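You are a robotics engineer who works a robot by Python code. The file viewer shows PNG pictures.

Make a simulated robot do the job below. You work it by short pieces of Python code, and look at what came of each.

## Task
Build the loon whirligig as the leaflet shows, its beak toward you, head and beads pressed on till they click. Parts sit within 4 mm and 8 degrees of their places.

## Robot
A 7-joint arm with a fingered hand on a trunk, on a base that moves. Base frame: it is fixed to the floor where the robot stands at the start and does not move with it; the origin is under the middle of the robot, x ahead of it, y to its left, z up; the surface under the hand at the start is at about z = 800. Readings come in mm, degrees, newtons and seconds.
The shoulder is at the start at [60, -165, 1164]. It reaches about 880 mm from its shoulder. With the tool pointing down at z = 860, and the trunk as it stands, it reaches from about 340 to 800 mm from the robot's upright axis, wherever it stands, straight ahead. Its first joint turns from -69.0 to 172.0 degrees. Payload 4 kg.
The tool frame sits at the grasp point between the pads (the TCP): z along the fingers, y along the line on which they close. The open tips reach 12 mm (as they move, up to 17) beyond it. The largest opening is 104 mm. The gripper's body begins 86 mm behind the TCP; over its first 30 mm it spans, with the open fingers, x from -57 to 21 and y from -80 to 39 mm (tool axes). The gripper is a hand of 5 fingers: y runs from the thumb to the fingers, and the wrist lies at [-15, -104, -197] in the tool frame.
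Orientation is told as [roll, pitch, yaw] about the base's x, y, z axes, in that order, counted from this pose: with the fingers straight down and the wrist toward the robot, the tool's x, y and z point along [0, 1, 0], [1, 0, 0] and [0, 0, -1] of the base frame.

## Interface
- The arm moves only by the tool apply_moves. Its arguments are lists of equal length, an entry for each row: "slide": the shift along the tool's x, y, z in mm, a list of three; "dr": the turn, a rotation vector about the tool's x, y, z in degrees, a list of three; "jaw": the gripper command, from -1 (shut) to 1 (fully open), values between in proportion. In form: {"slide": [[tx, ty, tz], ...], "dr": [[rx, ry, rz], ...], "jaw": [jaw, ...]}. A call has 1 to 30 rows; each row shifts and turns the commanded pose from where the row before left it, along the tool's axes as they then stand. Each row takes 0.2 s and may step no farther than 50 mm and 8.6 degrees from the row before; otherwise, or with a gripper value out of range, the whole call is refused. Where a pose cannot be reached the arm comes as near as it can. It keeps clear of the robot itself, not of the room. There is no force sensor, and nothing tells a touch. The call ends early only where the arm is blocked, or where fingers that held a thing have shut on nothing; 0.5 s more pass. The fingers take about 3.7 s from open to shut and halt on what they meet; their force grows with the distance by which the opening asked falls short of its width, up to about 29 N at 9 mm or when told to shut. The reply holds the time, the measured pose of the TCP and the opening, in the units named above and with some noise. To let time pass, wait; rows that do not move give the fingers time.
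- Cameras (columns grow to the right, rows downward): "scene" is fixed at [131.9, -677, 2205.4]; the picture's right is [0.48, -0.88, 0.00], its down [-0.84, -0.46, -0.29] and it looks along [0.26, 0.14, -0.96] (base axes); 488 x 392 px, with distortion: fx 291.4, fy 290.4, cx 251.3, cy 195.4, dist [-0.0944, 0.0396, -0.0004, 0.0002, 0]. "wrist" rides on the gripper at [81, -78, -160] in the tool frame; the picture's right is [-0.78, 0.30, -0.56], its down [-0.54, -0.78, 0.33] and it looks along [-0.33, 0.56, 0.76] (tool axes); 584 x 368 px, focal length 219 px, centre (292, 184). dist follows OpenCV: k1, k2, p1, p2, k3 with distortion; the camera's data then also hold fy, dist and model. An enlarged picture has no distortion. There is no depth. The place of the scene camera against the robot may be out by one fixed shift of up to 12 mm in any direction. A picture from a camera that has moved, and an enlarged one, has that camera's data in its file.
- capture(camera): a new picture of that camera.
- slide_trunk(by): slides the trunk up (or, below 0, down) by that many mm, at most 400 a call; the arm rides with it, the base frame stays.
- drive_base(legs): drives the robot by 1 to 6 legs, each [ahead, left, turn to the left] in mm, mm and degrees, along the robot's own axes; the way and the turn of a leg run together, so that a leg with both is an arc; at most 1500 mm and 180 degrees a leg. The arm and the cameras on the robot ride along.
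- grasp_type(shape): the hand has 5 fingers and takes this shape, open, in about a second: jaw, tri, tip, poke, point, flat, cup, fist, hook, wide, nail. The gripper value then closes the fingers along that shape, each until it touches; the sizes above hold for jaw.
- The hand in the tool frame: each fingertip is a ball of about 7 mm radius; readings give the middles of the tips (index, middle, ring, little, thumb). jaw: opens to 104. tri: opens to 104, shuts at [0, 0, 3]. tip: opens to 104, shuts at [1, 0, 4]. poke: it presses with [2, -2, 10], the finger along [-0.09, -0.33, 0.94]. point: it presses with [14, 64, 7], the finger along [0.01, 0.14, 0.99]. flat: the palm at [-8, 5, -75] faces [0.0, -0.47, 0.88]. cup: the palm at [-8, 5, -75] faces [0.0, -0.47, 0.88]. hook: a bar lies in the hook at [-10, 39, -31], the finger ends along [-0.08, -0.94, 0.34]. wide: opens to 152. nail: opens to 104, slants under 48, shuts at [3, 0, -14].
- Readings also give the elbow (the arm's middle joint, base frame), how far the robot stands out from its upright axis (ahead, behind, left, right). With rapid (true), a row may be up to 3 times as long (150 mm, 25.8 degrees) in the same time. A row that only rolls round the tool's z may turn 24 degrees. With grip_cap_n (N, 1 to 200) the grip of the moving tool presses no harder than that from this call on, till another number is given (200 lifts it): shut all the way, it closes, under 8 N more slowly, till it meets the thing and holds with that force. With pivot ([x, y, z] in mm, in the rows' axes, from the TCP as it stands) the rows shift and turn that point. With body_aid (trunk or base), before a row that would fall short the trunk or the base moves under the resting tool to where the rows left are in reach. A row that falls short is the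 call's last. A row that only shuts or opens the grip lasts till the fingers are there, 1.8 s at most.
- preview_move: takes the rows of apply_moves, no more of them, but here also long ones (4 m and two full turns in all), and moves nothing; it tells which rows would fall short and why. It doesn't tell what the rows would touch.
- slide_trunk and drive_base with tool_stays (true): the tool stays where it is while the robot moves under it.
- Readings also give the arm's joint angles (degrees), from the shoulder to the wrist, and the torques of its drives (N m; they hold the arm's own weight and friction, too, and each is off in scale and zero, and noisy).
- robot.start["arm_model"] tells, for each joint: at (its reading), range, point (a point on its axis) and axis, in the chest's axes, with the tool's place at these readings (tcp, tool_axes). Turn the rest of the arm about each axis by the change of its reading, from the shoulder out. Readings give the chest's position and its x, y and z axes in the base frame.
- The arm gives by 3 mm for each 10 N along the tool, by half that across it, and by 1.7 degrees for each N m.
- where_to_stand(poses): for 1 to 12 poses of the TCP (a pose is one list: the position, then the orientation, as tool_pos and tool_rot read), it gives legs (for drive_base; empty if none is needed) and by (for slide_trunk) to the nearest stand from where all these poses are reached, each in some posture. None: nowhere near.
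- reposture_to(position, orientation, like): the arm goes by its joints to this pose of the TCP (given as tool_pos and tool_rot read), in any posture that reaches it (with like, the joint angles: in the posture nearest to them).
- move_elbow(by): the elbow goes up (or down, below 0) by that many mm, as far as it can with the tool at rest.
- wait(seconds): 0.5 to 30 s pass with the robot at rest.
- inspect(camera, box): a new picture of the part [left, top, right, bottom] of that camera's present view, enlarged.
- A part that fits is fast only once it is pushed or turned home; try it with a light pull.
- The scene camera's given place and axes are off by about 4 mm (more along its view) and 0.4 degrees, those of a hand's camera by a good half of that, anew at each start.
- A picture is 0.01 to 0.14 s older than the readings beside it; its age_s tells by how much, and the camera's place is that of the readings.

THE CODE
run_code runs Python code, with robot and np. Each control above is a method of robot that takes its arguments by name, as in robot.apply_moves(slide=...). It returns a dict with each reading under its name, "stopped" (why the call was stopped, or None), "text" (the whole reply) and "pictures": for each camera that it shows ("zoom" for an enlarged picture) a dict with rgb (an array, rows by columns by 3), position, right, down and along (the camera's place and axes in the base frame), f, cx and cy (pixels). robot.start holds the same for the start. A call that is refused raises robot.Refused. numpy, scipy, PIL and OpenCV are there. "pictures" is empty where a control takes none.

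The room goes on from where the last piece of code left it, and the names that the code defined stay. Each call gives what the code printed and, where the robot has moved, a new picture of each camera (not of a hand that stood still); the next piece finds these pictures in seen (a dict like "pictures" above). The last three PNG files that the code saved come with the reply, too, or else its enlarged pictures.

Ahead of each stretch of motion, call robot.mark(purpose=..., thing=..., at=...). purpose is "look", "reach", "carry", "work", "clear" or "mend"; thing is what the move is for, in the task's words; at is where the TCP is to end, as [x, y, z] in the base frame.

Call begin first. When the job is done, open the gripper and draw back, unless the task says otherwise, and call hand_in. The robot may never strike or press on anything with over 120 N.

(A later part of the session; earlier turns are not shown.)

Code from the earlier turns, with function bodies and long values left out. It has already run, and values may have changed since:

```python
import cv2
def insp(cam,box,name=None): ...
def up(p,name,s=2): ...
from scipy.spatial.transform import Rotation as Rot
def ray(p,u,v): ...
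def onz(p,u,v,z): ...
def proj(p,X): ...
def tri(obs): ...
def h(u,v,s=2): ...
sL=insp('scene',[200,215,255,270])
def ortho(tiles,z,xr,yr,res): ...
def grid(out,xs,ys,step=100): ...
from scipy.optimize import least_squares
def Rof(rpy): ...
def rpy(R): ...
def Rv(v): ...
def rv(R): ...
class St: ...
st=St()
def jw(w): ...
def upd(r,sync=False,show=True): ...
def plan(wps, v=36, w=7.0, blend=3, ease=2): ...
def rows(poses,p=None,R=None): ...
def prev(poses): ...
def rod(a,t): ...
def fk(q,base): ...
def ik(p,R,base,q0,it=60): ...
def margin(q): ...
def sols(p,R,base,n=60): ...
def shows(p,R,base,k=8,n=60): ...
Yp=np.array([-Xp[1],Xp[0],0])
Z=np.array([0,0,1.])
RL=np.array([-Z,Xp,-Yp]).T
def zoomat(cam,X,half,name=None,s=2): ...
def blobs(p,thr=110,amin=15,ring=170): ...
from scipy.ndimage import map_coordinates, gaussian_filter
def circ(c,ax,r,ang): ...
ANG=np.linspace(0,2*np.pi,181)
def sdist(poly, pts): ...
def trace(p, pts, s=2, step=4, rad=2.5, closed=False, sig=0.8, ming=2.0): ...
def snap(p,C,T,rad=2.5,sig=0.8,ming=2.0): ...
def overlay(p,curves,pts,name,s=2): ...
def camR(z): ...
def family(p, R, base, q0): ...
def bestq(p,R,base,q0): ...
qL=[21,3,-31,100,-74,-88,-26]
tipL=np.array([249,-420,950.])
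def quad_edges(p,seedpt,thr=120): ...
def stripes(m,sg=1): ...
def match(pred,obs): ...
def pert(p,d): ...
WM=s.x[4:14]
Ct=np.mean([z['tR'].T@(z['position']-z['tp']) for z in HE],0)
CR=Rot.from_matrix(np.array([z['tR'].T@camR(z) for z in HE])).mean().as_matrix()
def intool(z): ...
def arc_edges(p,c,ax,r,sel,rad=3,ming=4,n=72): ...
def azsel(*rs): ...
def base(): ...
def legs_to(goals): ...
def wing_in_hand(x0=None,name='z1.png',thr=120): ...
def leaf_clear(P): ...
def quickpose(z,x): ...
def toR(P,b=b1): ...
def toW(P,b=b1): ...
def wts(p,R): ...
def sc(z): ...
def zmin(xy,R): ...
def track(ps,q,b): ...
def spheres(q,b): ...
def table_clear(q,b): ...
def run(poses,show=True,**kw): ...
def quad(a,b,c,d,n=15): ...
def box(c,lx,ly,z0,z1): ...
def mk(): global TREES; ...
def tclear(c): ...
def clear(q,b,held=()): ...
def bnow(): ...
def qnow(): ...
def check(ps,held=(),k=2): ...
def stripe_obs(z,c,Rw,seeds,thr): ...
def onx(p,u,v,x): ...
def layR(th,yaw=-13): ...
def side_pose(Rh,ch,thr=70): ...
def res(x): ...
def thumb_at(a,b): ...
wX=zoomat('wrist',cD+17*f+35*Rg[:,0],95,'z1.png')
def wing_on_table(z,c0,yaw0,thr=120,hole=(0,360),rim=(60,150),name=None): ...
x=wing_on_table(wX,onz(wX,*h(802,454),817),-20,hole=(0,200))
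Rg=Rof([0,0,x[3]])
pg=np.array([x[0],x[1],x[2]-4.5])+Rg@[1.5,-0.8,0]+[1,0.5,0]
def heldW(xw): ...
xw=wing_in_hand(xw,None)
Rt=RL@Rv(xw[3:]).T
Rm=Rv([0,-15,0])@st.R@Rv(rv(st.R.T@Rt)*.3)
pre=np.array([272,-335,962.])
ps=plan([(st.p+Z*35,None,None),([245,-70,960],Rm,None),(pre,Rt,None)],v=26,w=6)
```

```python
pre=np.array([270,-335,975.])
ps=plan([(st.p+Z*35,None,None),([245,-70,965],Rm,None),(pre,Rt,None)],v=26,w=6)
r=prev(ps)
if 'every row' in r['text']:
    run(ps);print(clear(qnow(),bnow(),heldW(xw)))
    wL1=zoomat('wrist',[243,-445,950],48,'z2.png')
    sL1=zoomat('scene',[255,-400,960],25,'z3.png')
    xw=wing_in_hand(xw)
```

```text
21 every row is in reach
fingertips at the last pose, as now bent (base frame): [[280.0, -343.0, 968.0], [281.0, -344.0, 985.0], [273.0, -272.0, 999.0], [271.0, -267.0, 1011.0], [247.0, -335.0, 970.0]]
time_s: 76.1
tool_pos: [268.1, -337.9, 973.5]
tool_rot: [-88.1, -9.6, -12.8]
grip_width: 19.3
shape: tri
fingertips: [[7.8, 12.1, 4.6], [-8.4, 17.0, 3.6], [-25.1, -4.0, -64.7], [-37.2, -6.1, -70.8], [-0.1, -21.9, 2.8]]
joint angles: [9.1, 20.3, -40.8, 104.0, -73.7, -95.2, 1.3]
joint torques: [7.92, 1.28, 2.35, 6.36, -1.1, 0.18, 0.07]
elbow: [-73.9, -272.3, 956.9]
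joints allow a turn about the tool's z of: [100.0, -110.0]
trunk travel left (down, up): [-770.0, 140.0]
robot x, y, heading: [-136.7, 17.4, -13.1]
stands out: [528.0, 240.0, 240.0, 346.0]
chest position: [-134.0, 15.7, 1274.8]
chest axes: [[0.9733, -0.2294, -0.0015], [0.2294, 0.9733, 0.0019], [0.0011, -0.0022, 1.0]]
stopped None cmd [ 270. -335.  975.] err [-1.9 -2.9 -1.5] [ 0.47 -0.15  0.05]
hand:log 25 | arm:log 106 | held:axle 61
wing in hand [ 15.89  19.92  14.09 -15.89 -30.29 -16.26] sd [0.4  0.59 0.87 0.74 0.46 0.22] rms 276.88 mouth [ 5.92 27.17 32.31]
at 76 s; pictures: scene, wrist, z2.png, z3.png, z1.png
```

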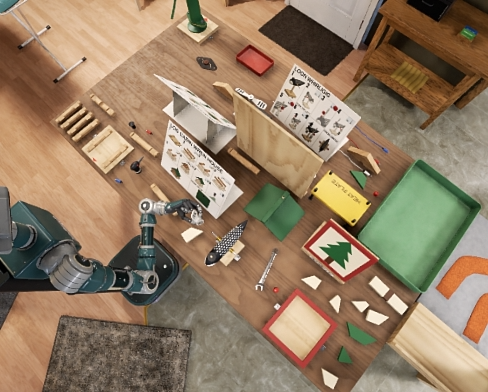

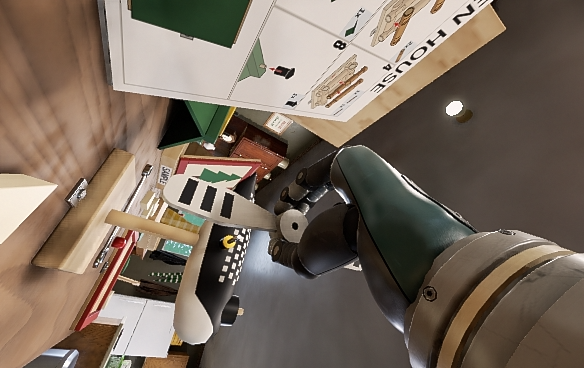

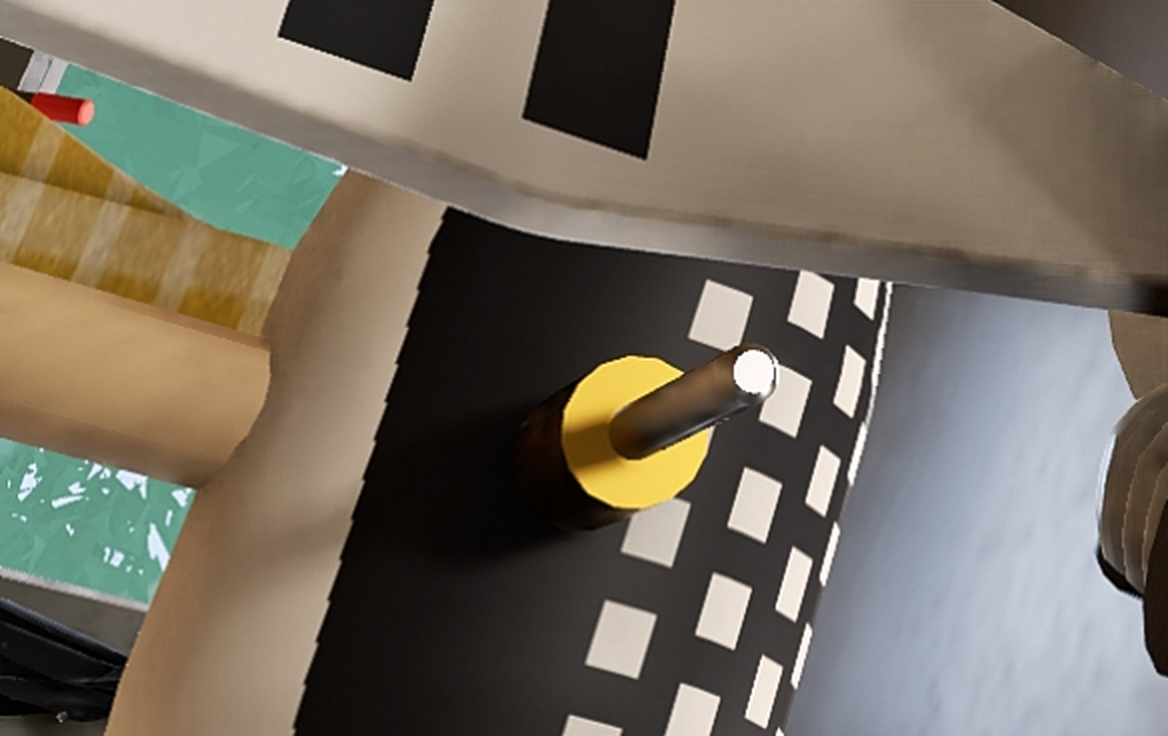

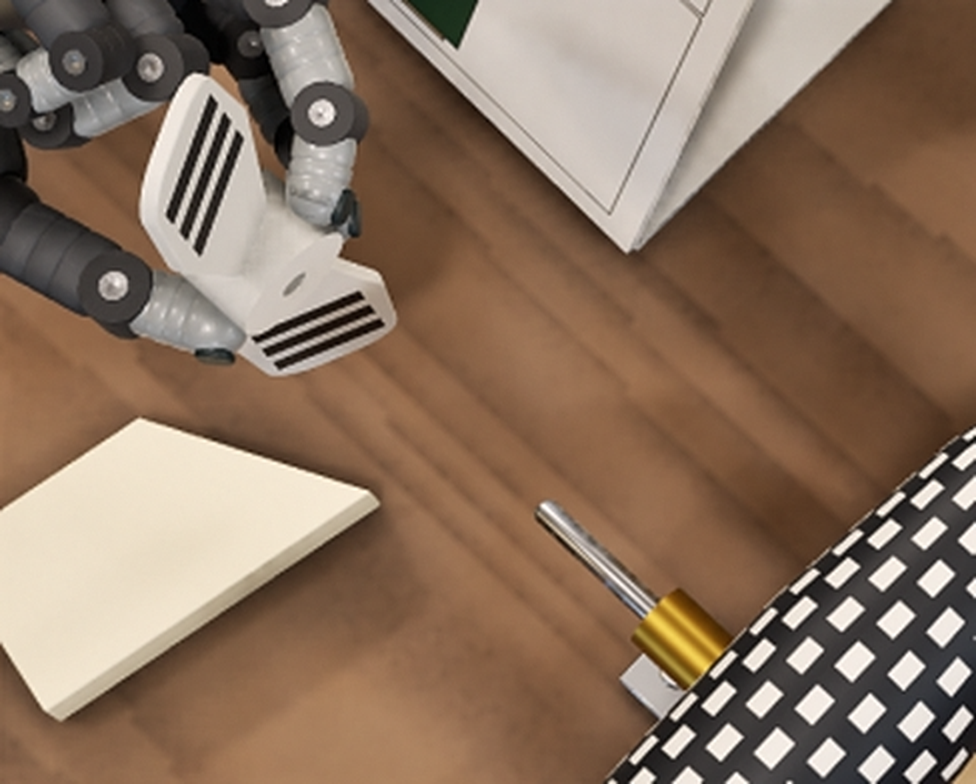

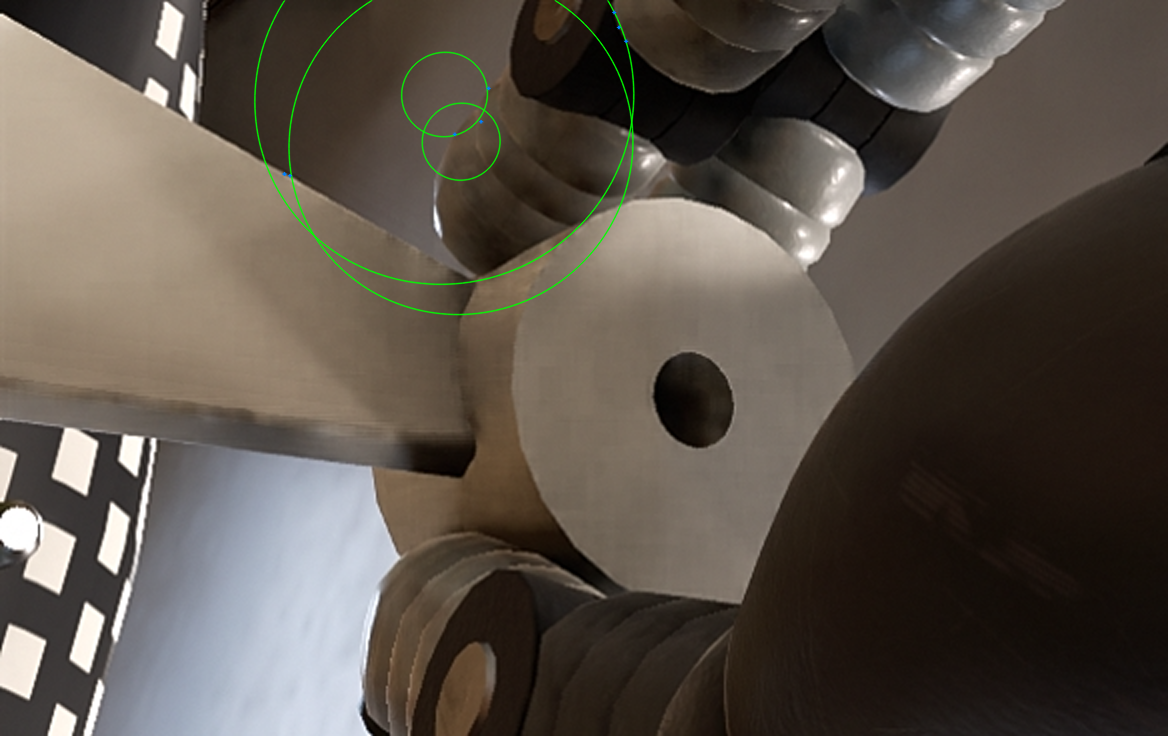

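```python
def wing_in_hand(x0,name='z1.png'):
    z=intool(zoomat('wrist',st.mp+st.mR@np.array([42,0,3]),85))
    M=stripes(WM);x=np.array(x0,float)
    g=gaussian_filter(cv2.cvtColor(z['rgb'],cv2.COLOR_RGB2GRAY).astype(float),3)
    sd=proj(z,x[:3]+M.reshape(3,4,3).mean(1)@Rv(x[3:]).T);seeds=[]
    for u,v in sd.astype(int):
        w=g[v-10:v+11,u-10:u+11];k=np.unravel_index(w.argmin(),w.shape);seeds.append((u-10+k[1],v-10+k[0]))
    lo=g[seeds[1][1],seeds[1][0]];hi=max(map_coordinates(g,np.linspace(seeds[0],seeds[2],30).T[::-1]))
    obs=stripe_obs(z,x[:3],Rv(x[3:]),seeds,(lo+hi)/2)
    x=least_squares(lambda y:np.r_[(proj(z,y[:3]+M@Rv(y[3:]).T)-obs).ravel(),(y-x)*.05],x).x
    z2=intool(zoomat('wrist',st.mp+st.mR@np.array([0,0,3]),48))
    for rad in (7,4,2.5):
        c=x[:3];ax=Rv(x[3:])[:,2]
        e1=arc_edges(z2,c,ax,WM[7],azsel((55,150),(-70,-40)),rad);e2=arc_edges(z2,c,ax,WM[8],azsel((0,360)),rad,n=36);e3=arc_edges(z2,c+ax*WM[9],ax,WM[7],azsel((-50,-25)),rad)
        def res(x):
            c=x[:3];Rw=Rv(x[3:]);ax=Rw[:,2]
            return np.r_[(proj(z,c+M@Rw.T)-obs).ravel()/.25,sdist(proj(z2,circ(c,ax,WM[7],ANG)),e1)/.6,sdist(proj(z2,circ(c,ax,WM[8],ANG)),e2)/.6 if len(e2) else [],sdist(proj(z2,circ(c+ax*WM[9],ax,WM[7],ANG)),e3)/.6 if len(e3) else []]
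        s=least_squares(res,x,loss='soft_l1');x=s.x
    c=x[:3];ax=Rv(x[3:])[:,2]
    print('wing in hand',x,'rms',np.std(s.fun).round(2),'mouth',c+ax*22)
    if name: overlay(z2,[circ(c,ax,WM[7],ANG),circ(c,ax,WM[8],ANG),circ(c+ax*22,ax,WM[7],ANG),circ(c+ax*22,ax,WM[8],ANG)],[e1,e2,e3],name)
    return x
xw=wing_in_hand([-3.95,-0.62,-4.25,0.35,-1.42,-9.55])
def toolpose(z):
    # tool pose implied by the camera data of picture z
    R=camR(z)@CR.T;R=Rot.from_matrix(R).as_matrix();return z['position']-R@Ct,R
tp_,tR_=toolpose(wL1);print('tool by camera',tp_,'read',st.mp,rv(tR_@st.mR.T))
mouth=tp_+tR_@(xw[:3]+22*Rv(xw[3:])[:,2]);print('mouth',mouth,'scene',onz(sc(sL1),*h(294,283),mouth[2]))
sAx=zoomat('scene',[235,-445,950],12,'z2.png');wAx=zoomat('wrist',[243,-440,948],22,'z3.png')
print('tip',tri([(wL1,*h(754,371)),(sc(sL1),*h(543,507))]),'collar',tri([(wL1,*h(637,432)),(sc(sL1),*h(654,612))]))
```

```text
wing in hand [-3.89 -0.76 -4.29  0.19 -1.95 -9.94] rms 0.62 mouth [-4.64 -0.77 17.7 ]
tool by camera [ 267.5  -338.24  974.98] read [ 268.1 -337.9  973.5] [ 0.06 -0.05  0.06]
mouth [ 262.16 -355.33  978.83] scene [ 263.98 -350.78  978.83]
tip (array([ 248.17, -421.29,  959.8 ]), [1.0, 1.0]) collar (array([ 239.81, -454.87,  959.57]), [1.07, 1.07])
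at 76 s; pictures: z1.png, z2.png, z3.png
```

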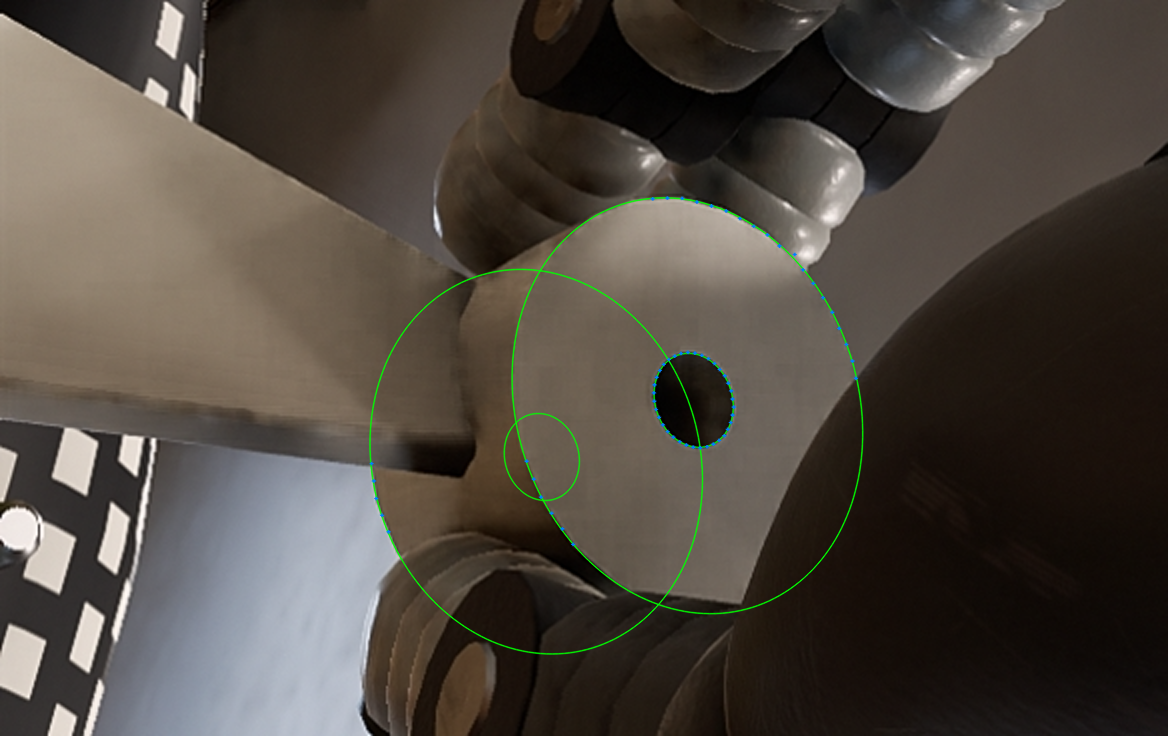

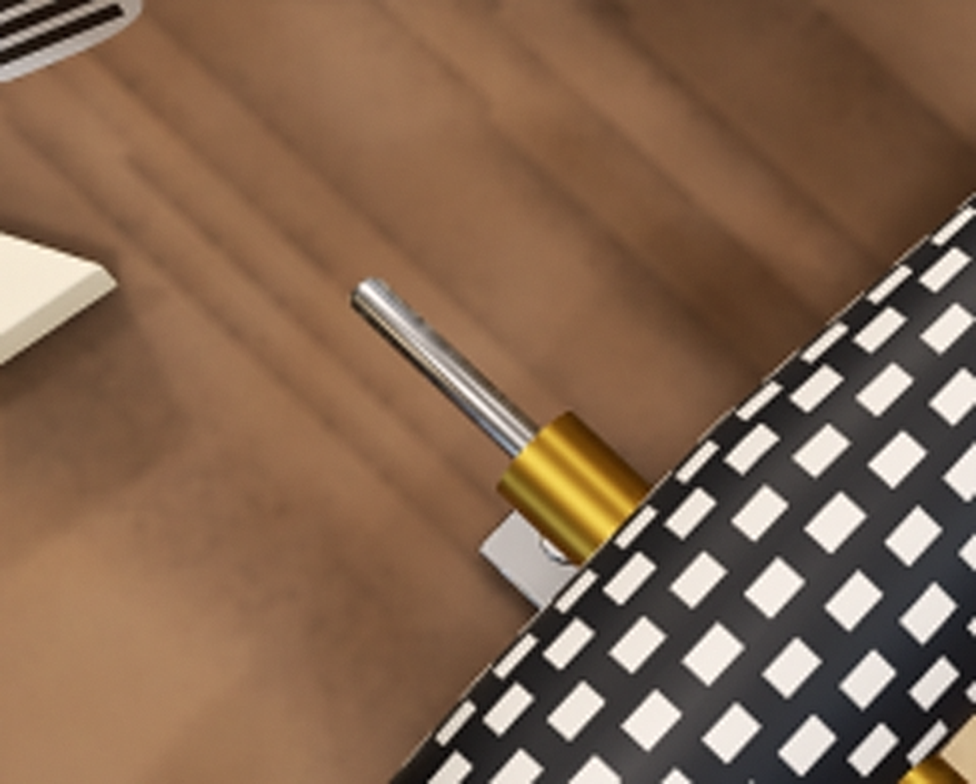

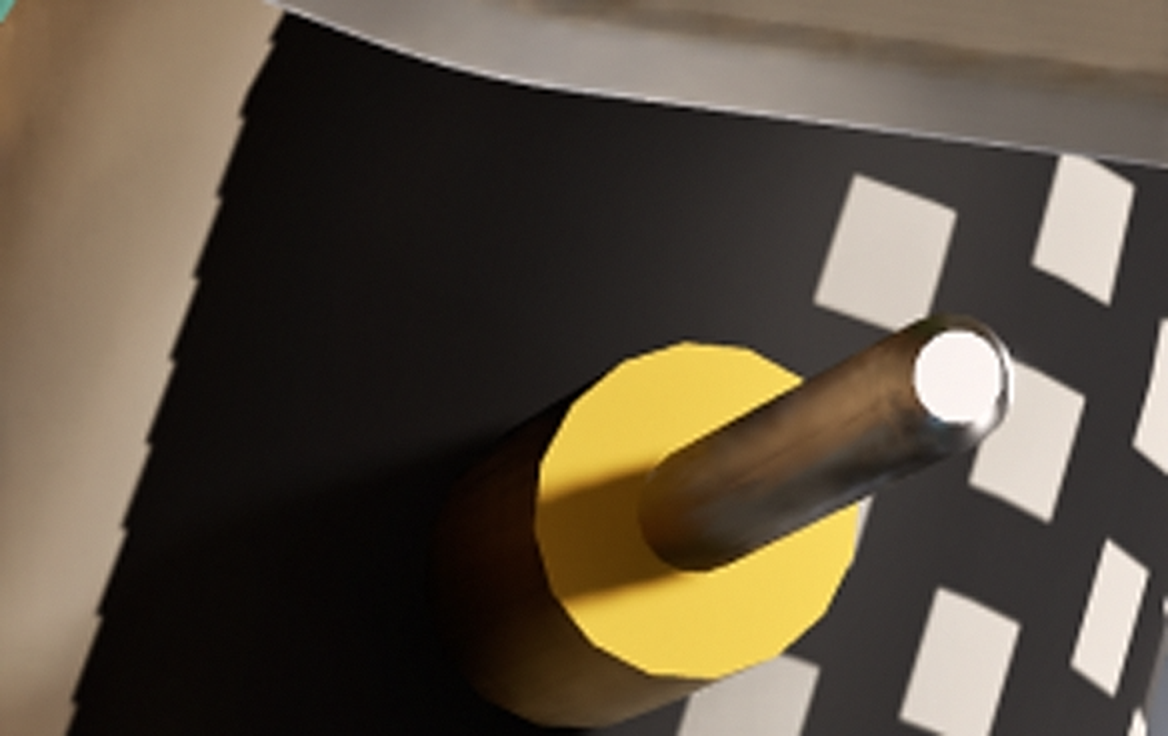

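```python
def shifted(z,d):
    q=dict(z);q['position']=z['position']+d;return q
mt=xw[:3]+22*Rv(xw[3:])[:,2]
def res(x):
    d=np.r_[x[:2],0];tip=x[2:5];col=x[5:8];w=shifted(wAx,d)
    return np.r_[proj(sc(sL1),tp_+d+tR_@mt)-h(294,283),proj(w,tip)-h(957,377),proj(w,col)-h(698,510),proj(sc(sAx),tip)-h(364,288),proj(sc(sAx),col)-h(533,450)]
s=least_squares(res,[2,4,249,-421,960,240,-455,960]);print(s.x,s.fun)
TL=s.x[2:5];CL=s.x[5:8];print(TL-CL,np.linalg.norm(TL-CL))
TRr=onz(sc(sL),*h(657,605),TL[2]);TLl=onz(sc(sL),*h(268,240),TL[2]);AX=(TLl-TRr)/np.linalg.norm(TLl-TRr);print(TLl,TRr,AX,np.degrees(np.arctan2(-AX[0],AX[1])))
FX=np.cross(AX,Z)
RL=np.array([-Z,FX,-AX]).T;RR=np.array([Z,FX,AX]).T
pt=tp_+np.r_[s.x[:2],0]   # tool in the scene frame
def aim(pt,tR,part_p,part_R,goal_p,goal_R):
    # command that takes the part's point/axes to the goal, keeping the present command error
    Rn=goal_R@part_R.T;pn=goal_p-Rn@part_p
    return st.p+(pn-pt),Rn@tR.T@st.R
tRm=Rot.from_matrix([tR_,st.mR]).mean().as_matrix()
pn,Rn=aim(pt,tRm,mt,Rv(xw[3:]),TL+10*AX,RL)
robot.mark(purpose='carry',thing='left wing',at=[float(v) for v in pn-44*AX])
ps=plan([(pn+20*AX,Rn,None),(pn,None,None)],v=14);check(ps,heldW(xw),4);run(ps)
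sAx2=zoomat('scene',TL+5*AX,12,'z2.png');wAx2=zoomat('wrist',CL+10*AX,48,'z3.png')
xw=wing_in_hand(xw)
```

```text
[   2.03    4.54  249.2  -421.59  961.07  240.62 -455.51  960.69] [ 0.19 -0.38  0.02 -0.04  0.01 -0.04 -0.07  0.14 -0.06  0.11]
[ 8.58 33.92  0.38] 34.98905317425646
[ 249.23 -421.3   961.07] [ 210.75 -579.93  961.07] [0.24 0.97 0.  ] -13.635474600866667
0 [ 269. -339.  973.] [  9.  20. -41. 103. -74. -95.   2.] 0.0 elbow [ -73. -274.  959.] hand:log 20 | arm:log 101 | held:axle 59
4 [ 261. -383.  958.] [  7.  25. -37. 102. -70. -92.   7.] 0.0 elbow [ -89. -298.  967.] hand:log 8 | arm:log 83 | held:axle 14
6 [ 258. -396.  957.] [  7.  26. -36. 102. -69. -91.   7.] 0.0 elbow [ -94. -305.  970.] hand:axle 8 | arm:log 82 | held:axle 2
time_s: 78.0
tool_pos: [255.8, -398.4, 956.4]
tool_rot: [-88.4, -9.7, -13.8]
grip_width: 18.7
shape: tri
fingertips: [[9.5, 11.8, 3.9], [-8.4, 17.0, 3.6], [-24.5, -5.3, -64.1], [-36.0, -6.0, -69.3], [-2.0, -21.6, 2.5]]
joint angles: [6.4, 26.3, -35.9, 102.5, -69.8, -91.1, 7.0]
joint torques: [8.07, 3.75, 3.41, 5.64, -1.15, 0.15, 0.05]
elbow: [-99.8, -303.8, 968.7]
joints allow a turn about the tool's z of: [140.0, -200.0]
trunk travel left (down, up): [-770.0, 140.0]
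robot x, y, heading: [-136.7, 17.5, -13.1]
stands out: [530.0, 240.0, 240.0, 385.0]
chest position: [-134.2, 15.2, 1274.8]
chest axes: [[0.9733, -0.2294, -0.0015], [0.2294, 0.9733, 0.0023], [0.0009, -0.0026, 1.0]]
stopped None cmd [ 257.64 -396.16  957.25] err [-1.84 -2.24 -0.85] [ 0.21  0.13 -0.17]
wing in hand [  9.04 -75.61 -10.61  28.27  30.6   26.85] rms 150.53 mouth [ 21.77 -82.58   5.93]
at 78 s; pictures: scene, wrist, z2.png, z3.png, z1.png
```

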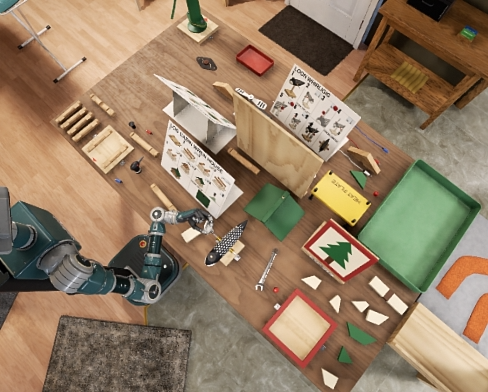

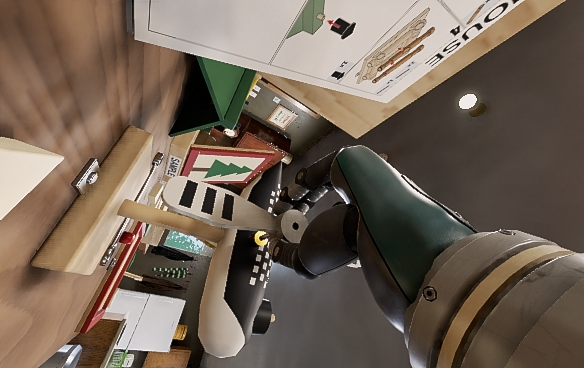

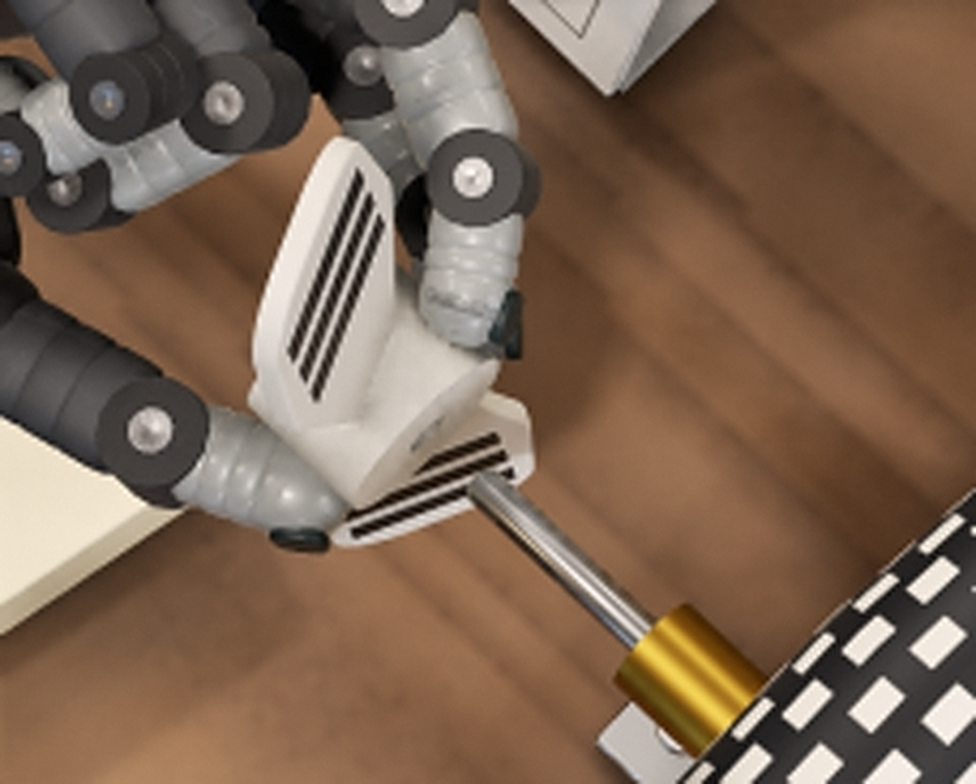

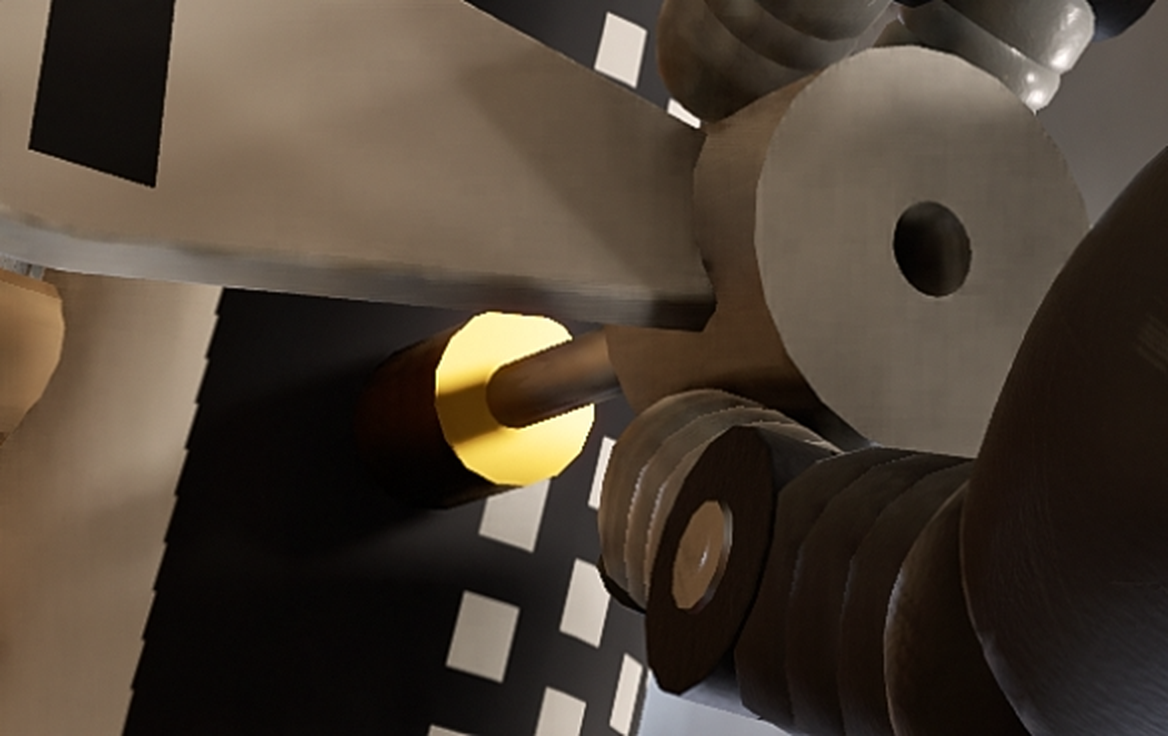

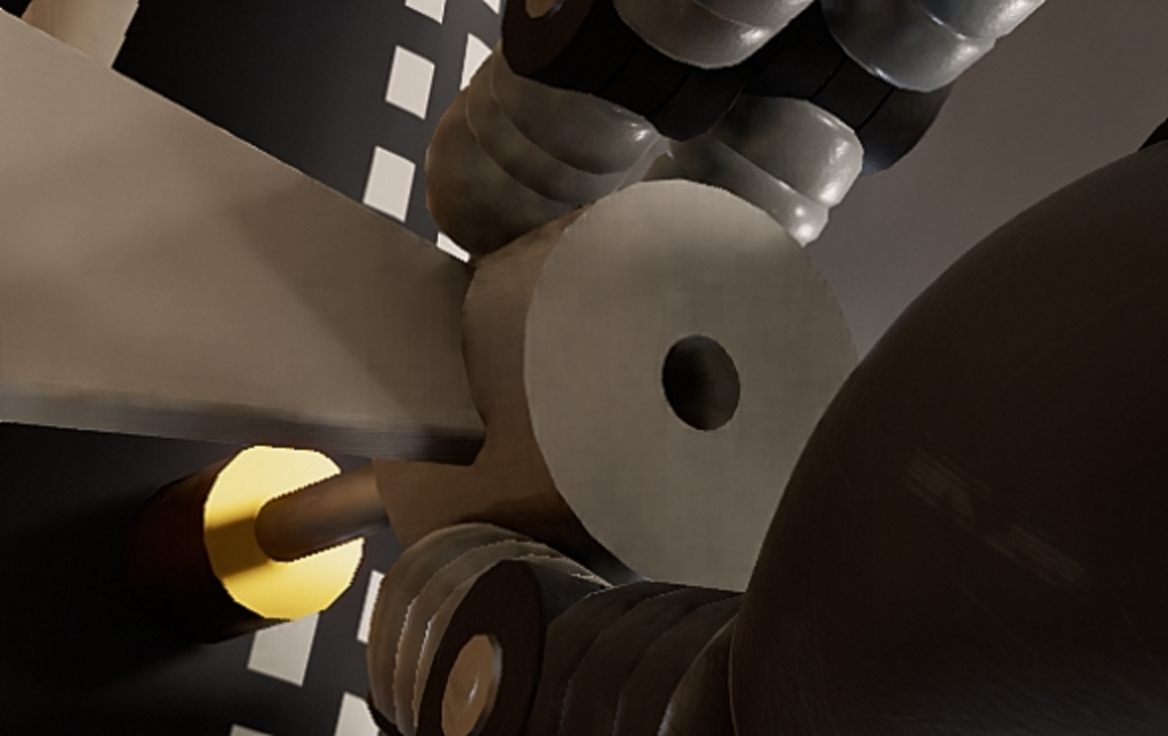

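```python
def wing_in_hand(x0,name='z1.png',rads=(9,5,2.5)):
    z=intool(zoomat('wrist',st.mp+st.mR@np.array([42,0,3]),85));z2=intool(zoomat('wrist',st.mp+st.mR@np.array([0,0,3]),48))
    M=stripes(WM);x=np.array(x0,float);E=[(4*k+a,4*k+b) for k in range(3) for a,b in ((0,1),(2,3),(0,2),(1,3))]
    for rad in rads:
        c=x[:3];ax=Rv(x[3:])[:,2];P=proj(z,c+M@Rv(x[3:]).T);ed=[]
        for n_,(a,b) in enumerate(E):
            t=np.linspace(.25,.75,6)[:,None];ed.append(snap(z,P[a]+(P[b]-P[a])*t,np.tile(P[b]-P[a],(6,1)),min(rad,6) if n_%4>1 else rad,.7,4))
        e1=arc_edges(z2,c,ax,WM[7],azsel((55,150),(-70,-40)),rad);e2=arc_edges(z2,c,ax,WM[8],azsel((0,360)),rad,n=36);e3=arc_edges(z2,c+ax*WM[9],ax,WM[7],azsel((-50,-25)),rad)
        def res(x):
            c=x[:3];Rw=Rv(x[3:]);ax=Rw[:,2];P=proj(z,c+M@Rw.T)
            o=[sdist(P[[a,b]],e)/.3 for (a,b),e in zip(E,ed) if len(e)]
            o+=[sdist(proj(z2,circ(cc,ax,r,ANG)),e)/.6 for cc,r,e in ((c,WM[7],e1),(c,WM[8],e2),(c+22*ax,WM[7],e3)) if len(e)]
            return np.concatenate(o)
        s=least_squares(res,x,loss='soft_l1');x=s.x
    c=x[:3];ax=Rv(x[3:])[:,2]
    print('wing in hand',x,'rms',np.std(s.fun).round(2),len(s.fun),'mouth',c+ax*22)
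    if name: overlay(z2,[circ(c,ax,WM[7],ANG),circ(c,ax,WM[8],ANG),circ(c+ax*22,ax,WM[7],ANG),circ(c+ax*22,ax,WM[8],ANG)],[e1,e2,e3],name)
    return x
xw=wing_in_hand([-3.89,-0.76,-4.29,0.19,-1.95,-9.94])
mt=xw[:3]+22*Rv(xw[3:])[:,2]
tp_,tR_=toolpose(wAx2);tRm=Rot.from_matrix([tR_,st.mR]).mean().as_matrix()
def ellipse_c(z,c0,ax,r,sel,rads=(6,3)):
    x=np.r_[c0,r];d=(c0-z['position']);d/=np.linalg.norm(d)
    for rad in rads:
        e=arc_edges(z,x[:3],ax,x[3],sel,rad,10)
        s=least_squares(lambda y:np.r_[sdist(proj(z,circ(y[:3],ax,y[3],ANG)),e),(y[:3]-c0)@d],x,loss='soft_l1',f_scale=.5);x=s.x
    return x,np.median(np.abs(s.fun))
w=intool(wAx2);o,d=ray(w,*h(516,398));cc,e=ellipse_c(w,o+d*(63-o[2])/d[2],tRm.T@AX,8,azsel((170,470)));print(cc,e,(proj(w,cc[:3])+.5)*2)
uvc=proj(w,cc[:3])
s=least_squares(lambda p:np.r_[proj(w,tRm.T@(CL-p))-uvc,proj(sc(sAx2),p+tRm@mt)-h(427,436)],tp_);pt=s.x;print(pt,tp_,st.mp,s.fun)
print('tip in scene',(proj(sc(sAx2),TL)+.5)*2-.5)
off=pt+tRm@mt-TL;print('mouth - tip: fwd, out, up',off@FX,off@AX,off[2],' axis err',rv(tRm@Rv(xw[3:])@RL.T))
overlay(sc(sAx2),[circ(pt+tRm@mt,AX,15,ANG),circ(pt+tRm@mt,AX,3.4,ANG),circ(TL,AX,2.4,ANG),circ(CL,AX,8,ANG)],[],'z2.png',3)
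```

```text
wing in hand [ -4.61  -0.36  -3.94   0.88   0.34 -11.93] rms 0.59 136 mouth [-4.51 -0.71 18.06]
[-5.3  -1.06 63.    7.9 ] 0.3059138334093018 [515.97 396.26]
[ 257.07 -393.91  957.09] [ 256.33 -397.46  957.32] [ 255.8 -398.4  956.4] [ 0.36 -0.8   0.61 -1.32]
tip in scene [480.67 479.67]
mouth - tip: fwd, out, up -0.3013778833870256 10.581721181153894 -0.1516849892055916  axis err [ 2.43  1.64 -0.68]
at 78 s; pictures: z1.png, z2.png
```

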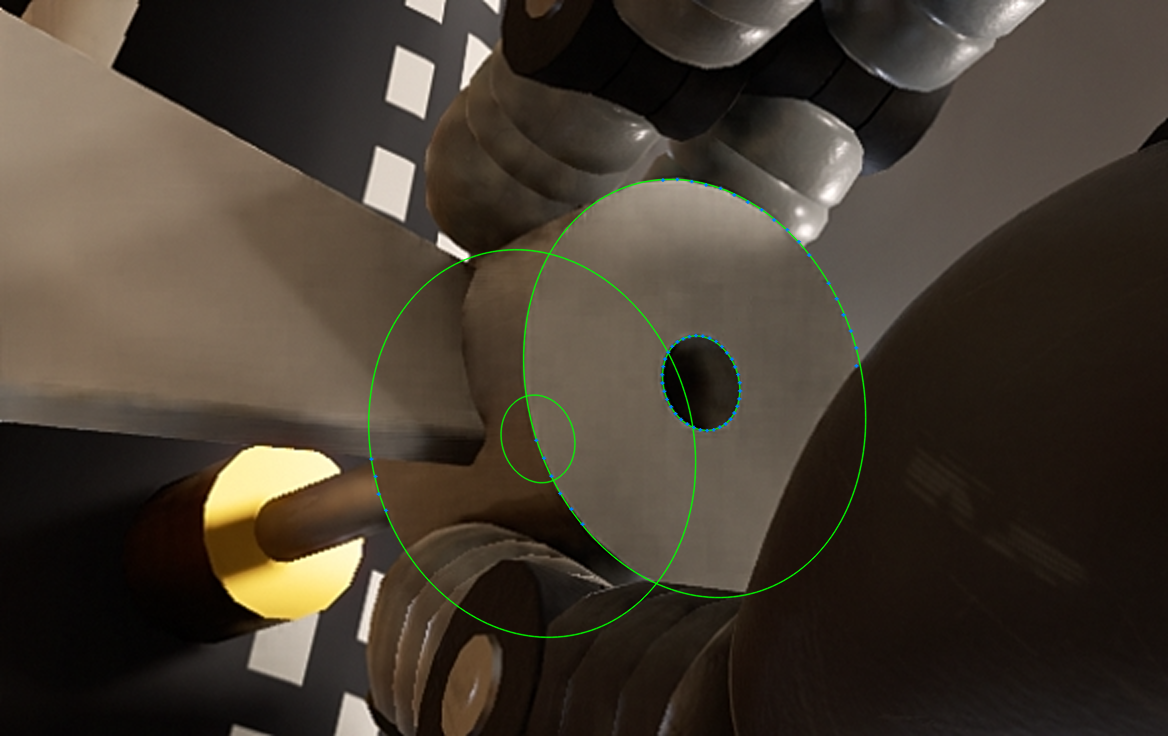

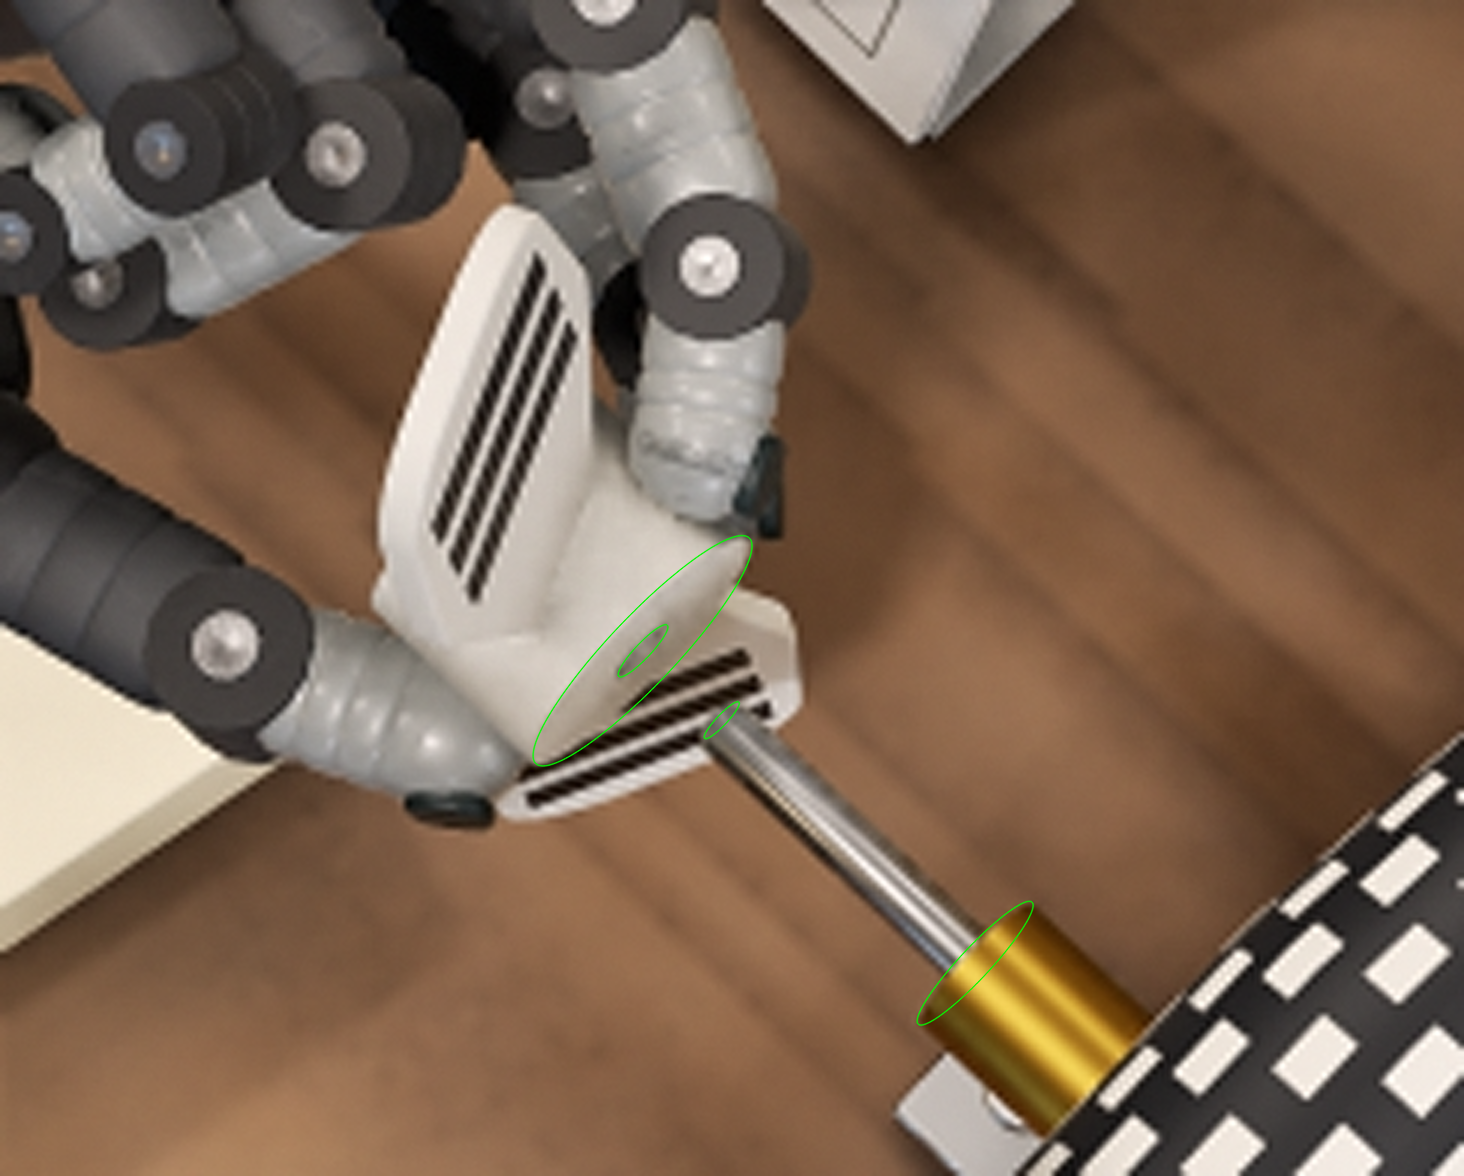

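```python
pn,Rn=aim(pt,tRm,mt,Rv(xw[3:]),TL+4*AX,RL)
robot.mark(purpose='carry',thing='left wing',at=[float(v) for v in pn-39*AX])
run(plan([(pn,Rn,None),(pn-10*AX,None,None)],v=3,blend=1,ease=1))
sAx3=zoomat('scene',TL+5*AX,12,'z2.png')
xw=wing_in_hand(xw)
```

```text
time_s: 79.7
tool_pos: [250.0, -415.5, 954.7]
tool_rot: [-90.7, -12.0, -12.7]
grip_width: 18.5
shape: tri
fingertips: [[9.5, 11.8, 3.9], [-8.4, 17.0, 3.6], [-24.8, -4.7, -63.2], [-37.4, -7.4, -68.1], [1.0, -20.6, 2.9]]
joint angles: [5.5, 28.6, -35.6, 101.1, -71.5, -89.8, 10.8]
joint torques: [7.72, 4.65, 3.82, 5.74, -1.02, -0.01, 0.05]
elbow: [-108.1, -313.3, 973.4]
joints allow a turn about the tool's z of: [140.0, -200.0]
trunk travel left (down, up): [-770.0, 140.0]
robot x, y, heading: [-136.6, 17.5, -13.1]
stands out: [529.0, 240.0, 240.0, 398.0]
chest position: [-134.2, 15.2, 1274.8]
chest axes: [[0.9733, -0.2294, -0.0015], [0.2294, 0.9733, 0.0024], [0.0009, -0.0027, 1.0]]
stopped None cmd [ 253.94 -412.46  956.83] err [-3.94 -3.04 -2.13] [-0.09  0.04 -0.18]
wing in hand [ -4.1   -0.52  -4.38  -4.39  -1.71 -12.21] rms 2.19 109 mouth [-4.57  1.22 17.55]
at 80 s; pictures: scene, wrist, z2.png, z1.png
```

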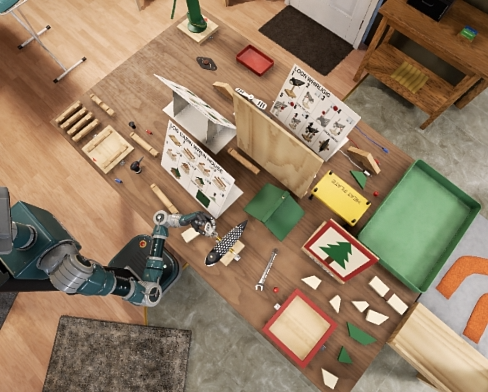

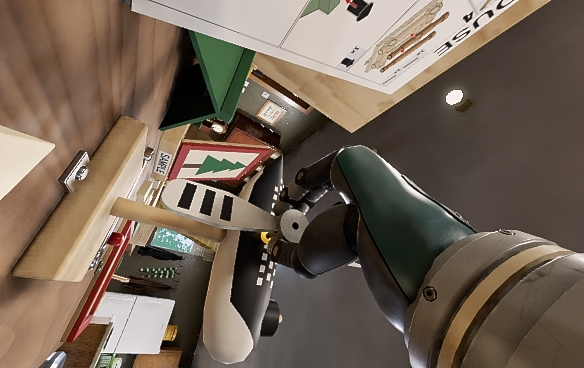

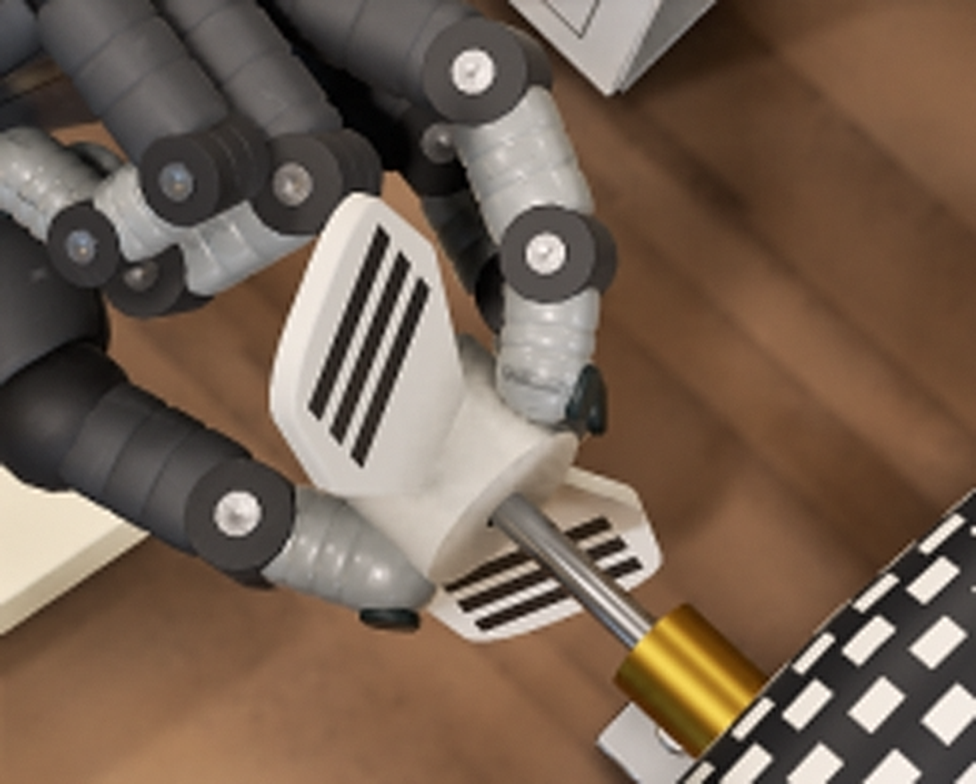

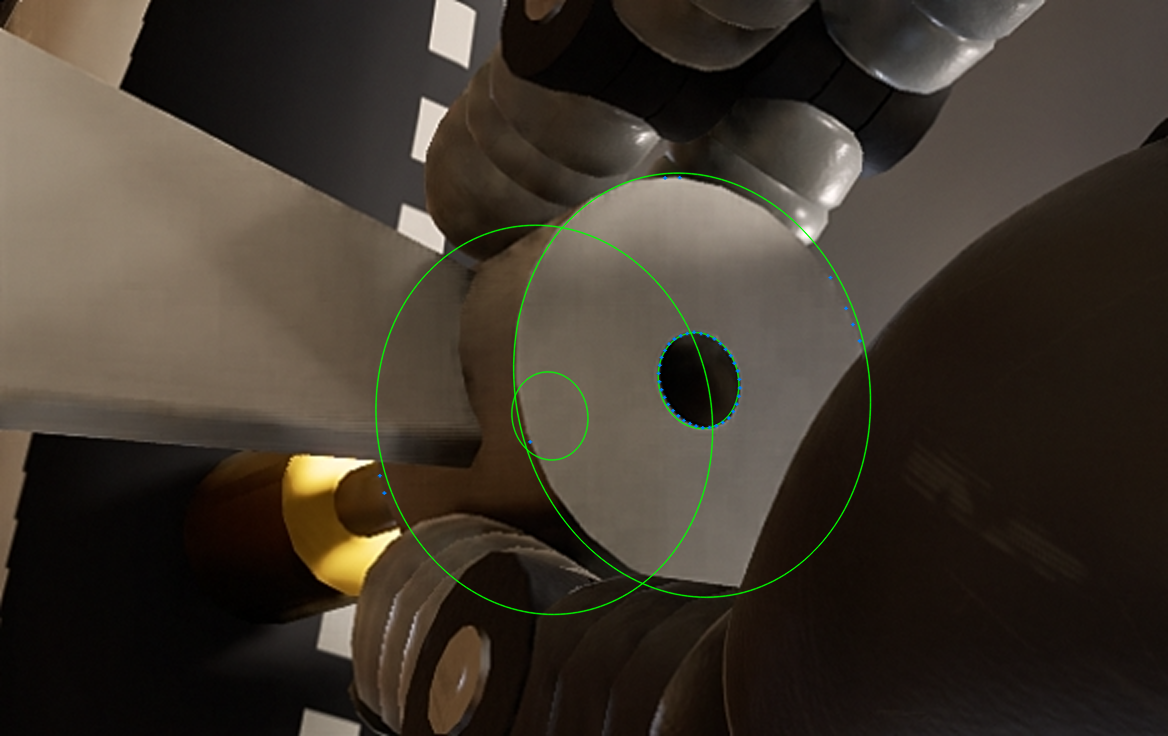

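```python
xw=np.array([-4.61,-0.36,-3.94,0.88,0.34,-11.93])
p=st.p+1.0*FX+0.7*Z
run(plan([(p-4*AX,None,None),(p-28*AX,None,None)],v=4,blend=1,ease=1))
sAx3=zoomat('scene',TL-15*AX,12,'z2.png');wAx3=zoomat('wrist',st.mp+st.mR@[20,0,0],85,'z1.png')
```

```text
time_s: 81.9
tool_pos: [245.8, -442.2, 956.1]
tool_rot: [-90.7, -12.0, -12.8]
grip_width: 18.7
shape: tri
fingertips: [[8.7, 11.3, 2.4], [-7.8, 16.3, 3.9], [-26.3, -5.4, -65.1], [-37.4, -6.4, -70.9], [1.0, -20.6, 2.9]]
joint angles: [4.9, 32.1, -34.1, 101.0, -68.8, -88.4, 12.9]
joint torques: [7.87, 5.68, 4.04, 6.16, -1.24, 0.11, 0.01]
elbow: [-113.3, -331.6, 985.5]
joints allow a turn about the tool's z of: [140.0, -200.0]
trunk travel left (down, up): [-770.0, 140.0]
robot x, y, heading: [-136.6, 17.4, -13.1]
stands out: [530.0, 240.0, 240.0, 418.0]
chest position: [-135.6, 14.9, 1274.9]
chest axes: [[0.9733, -0.2294, -0.0013], [0.2294, 0.9733, 0.0026], [0.0007, -0.0029, 1.0]]
stopped None cmd [ 248.31 -439.9   957.53] err [-2.51 -2.3  -1.43] [-0.09  0.04 -0.28]
at 82 s; pictures: scene, wrist, z2.png, z1.png
```

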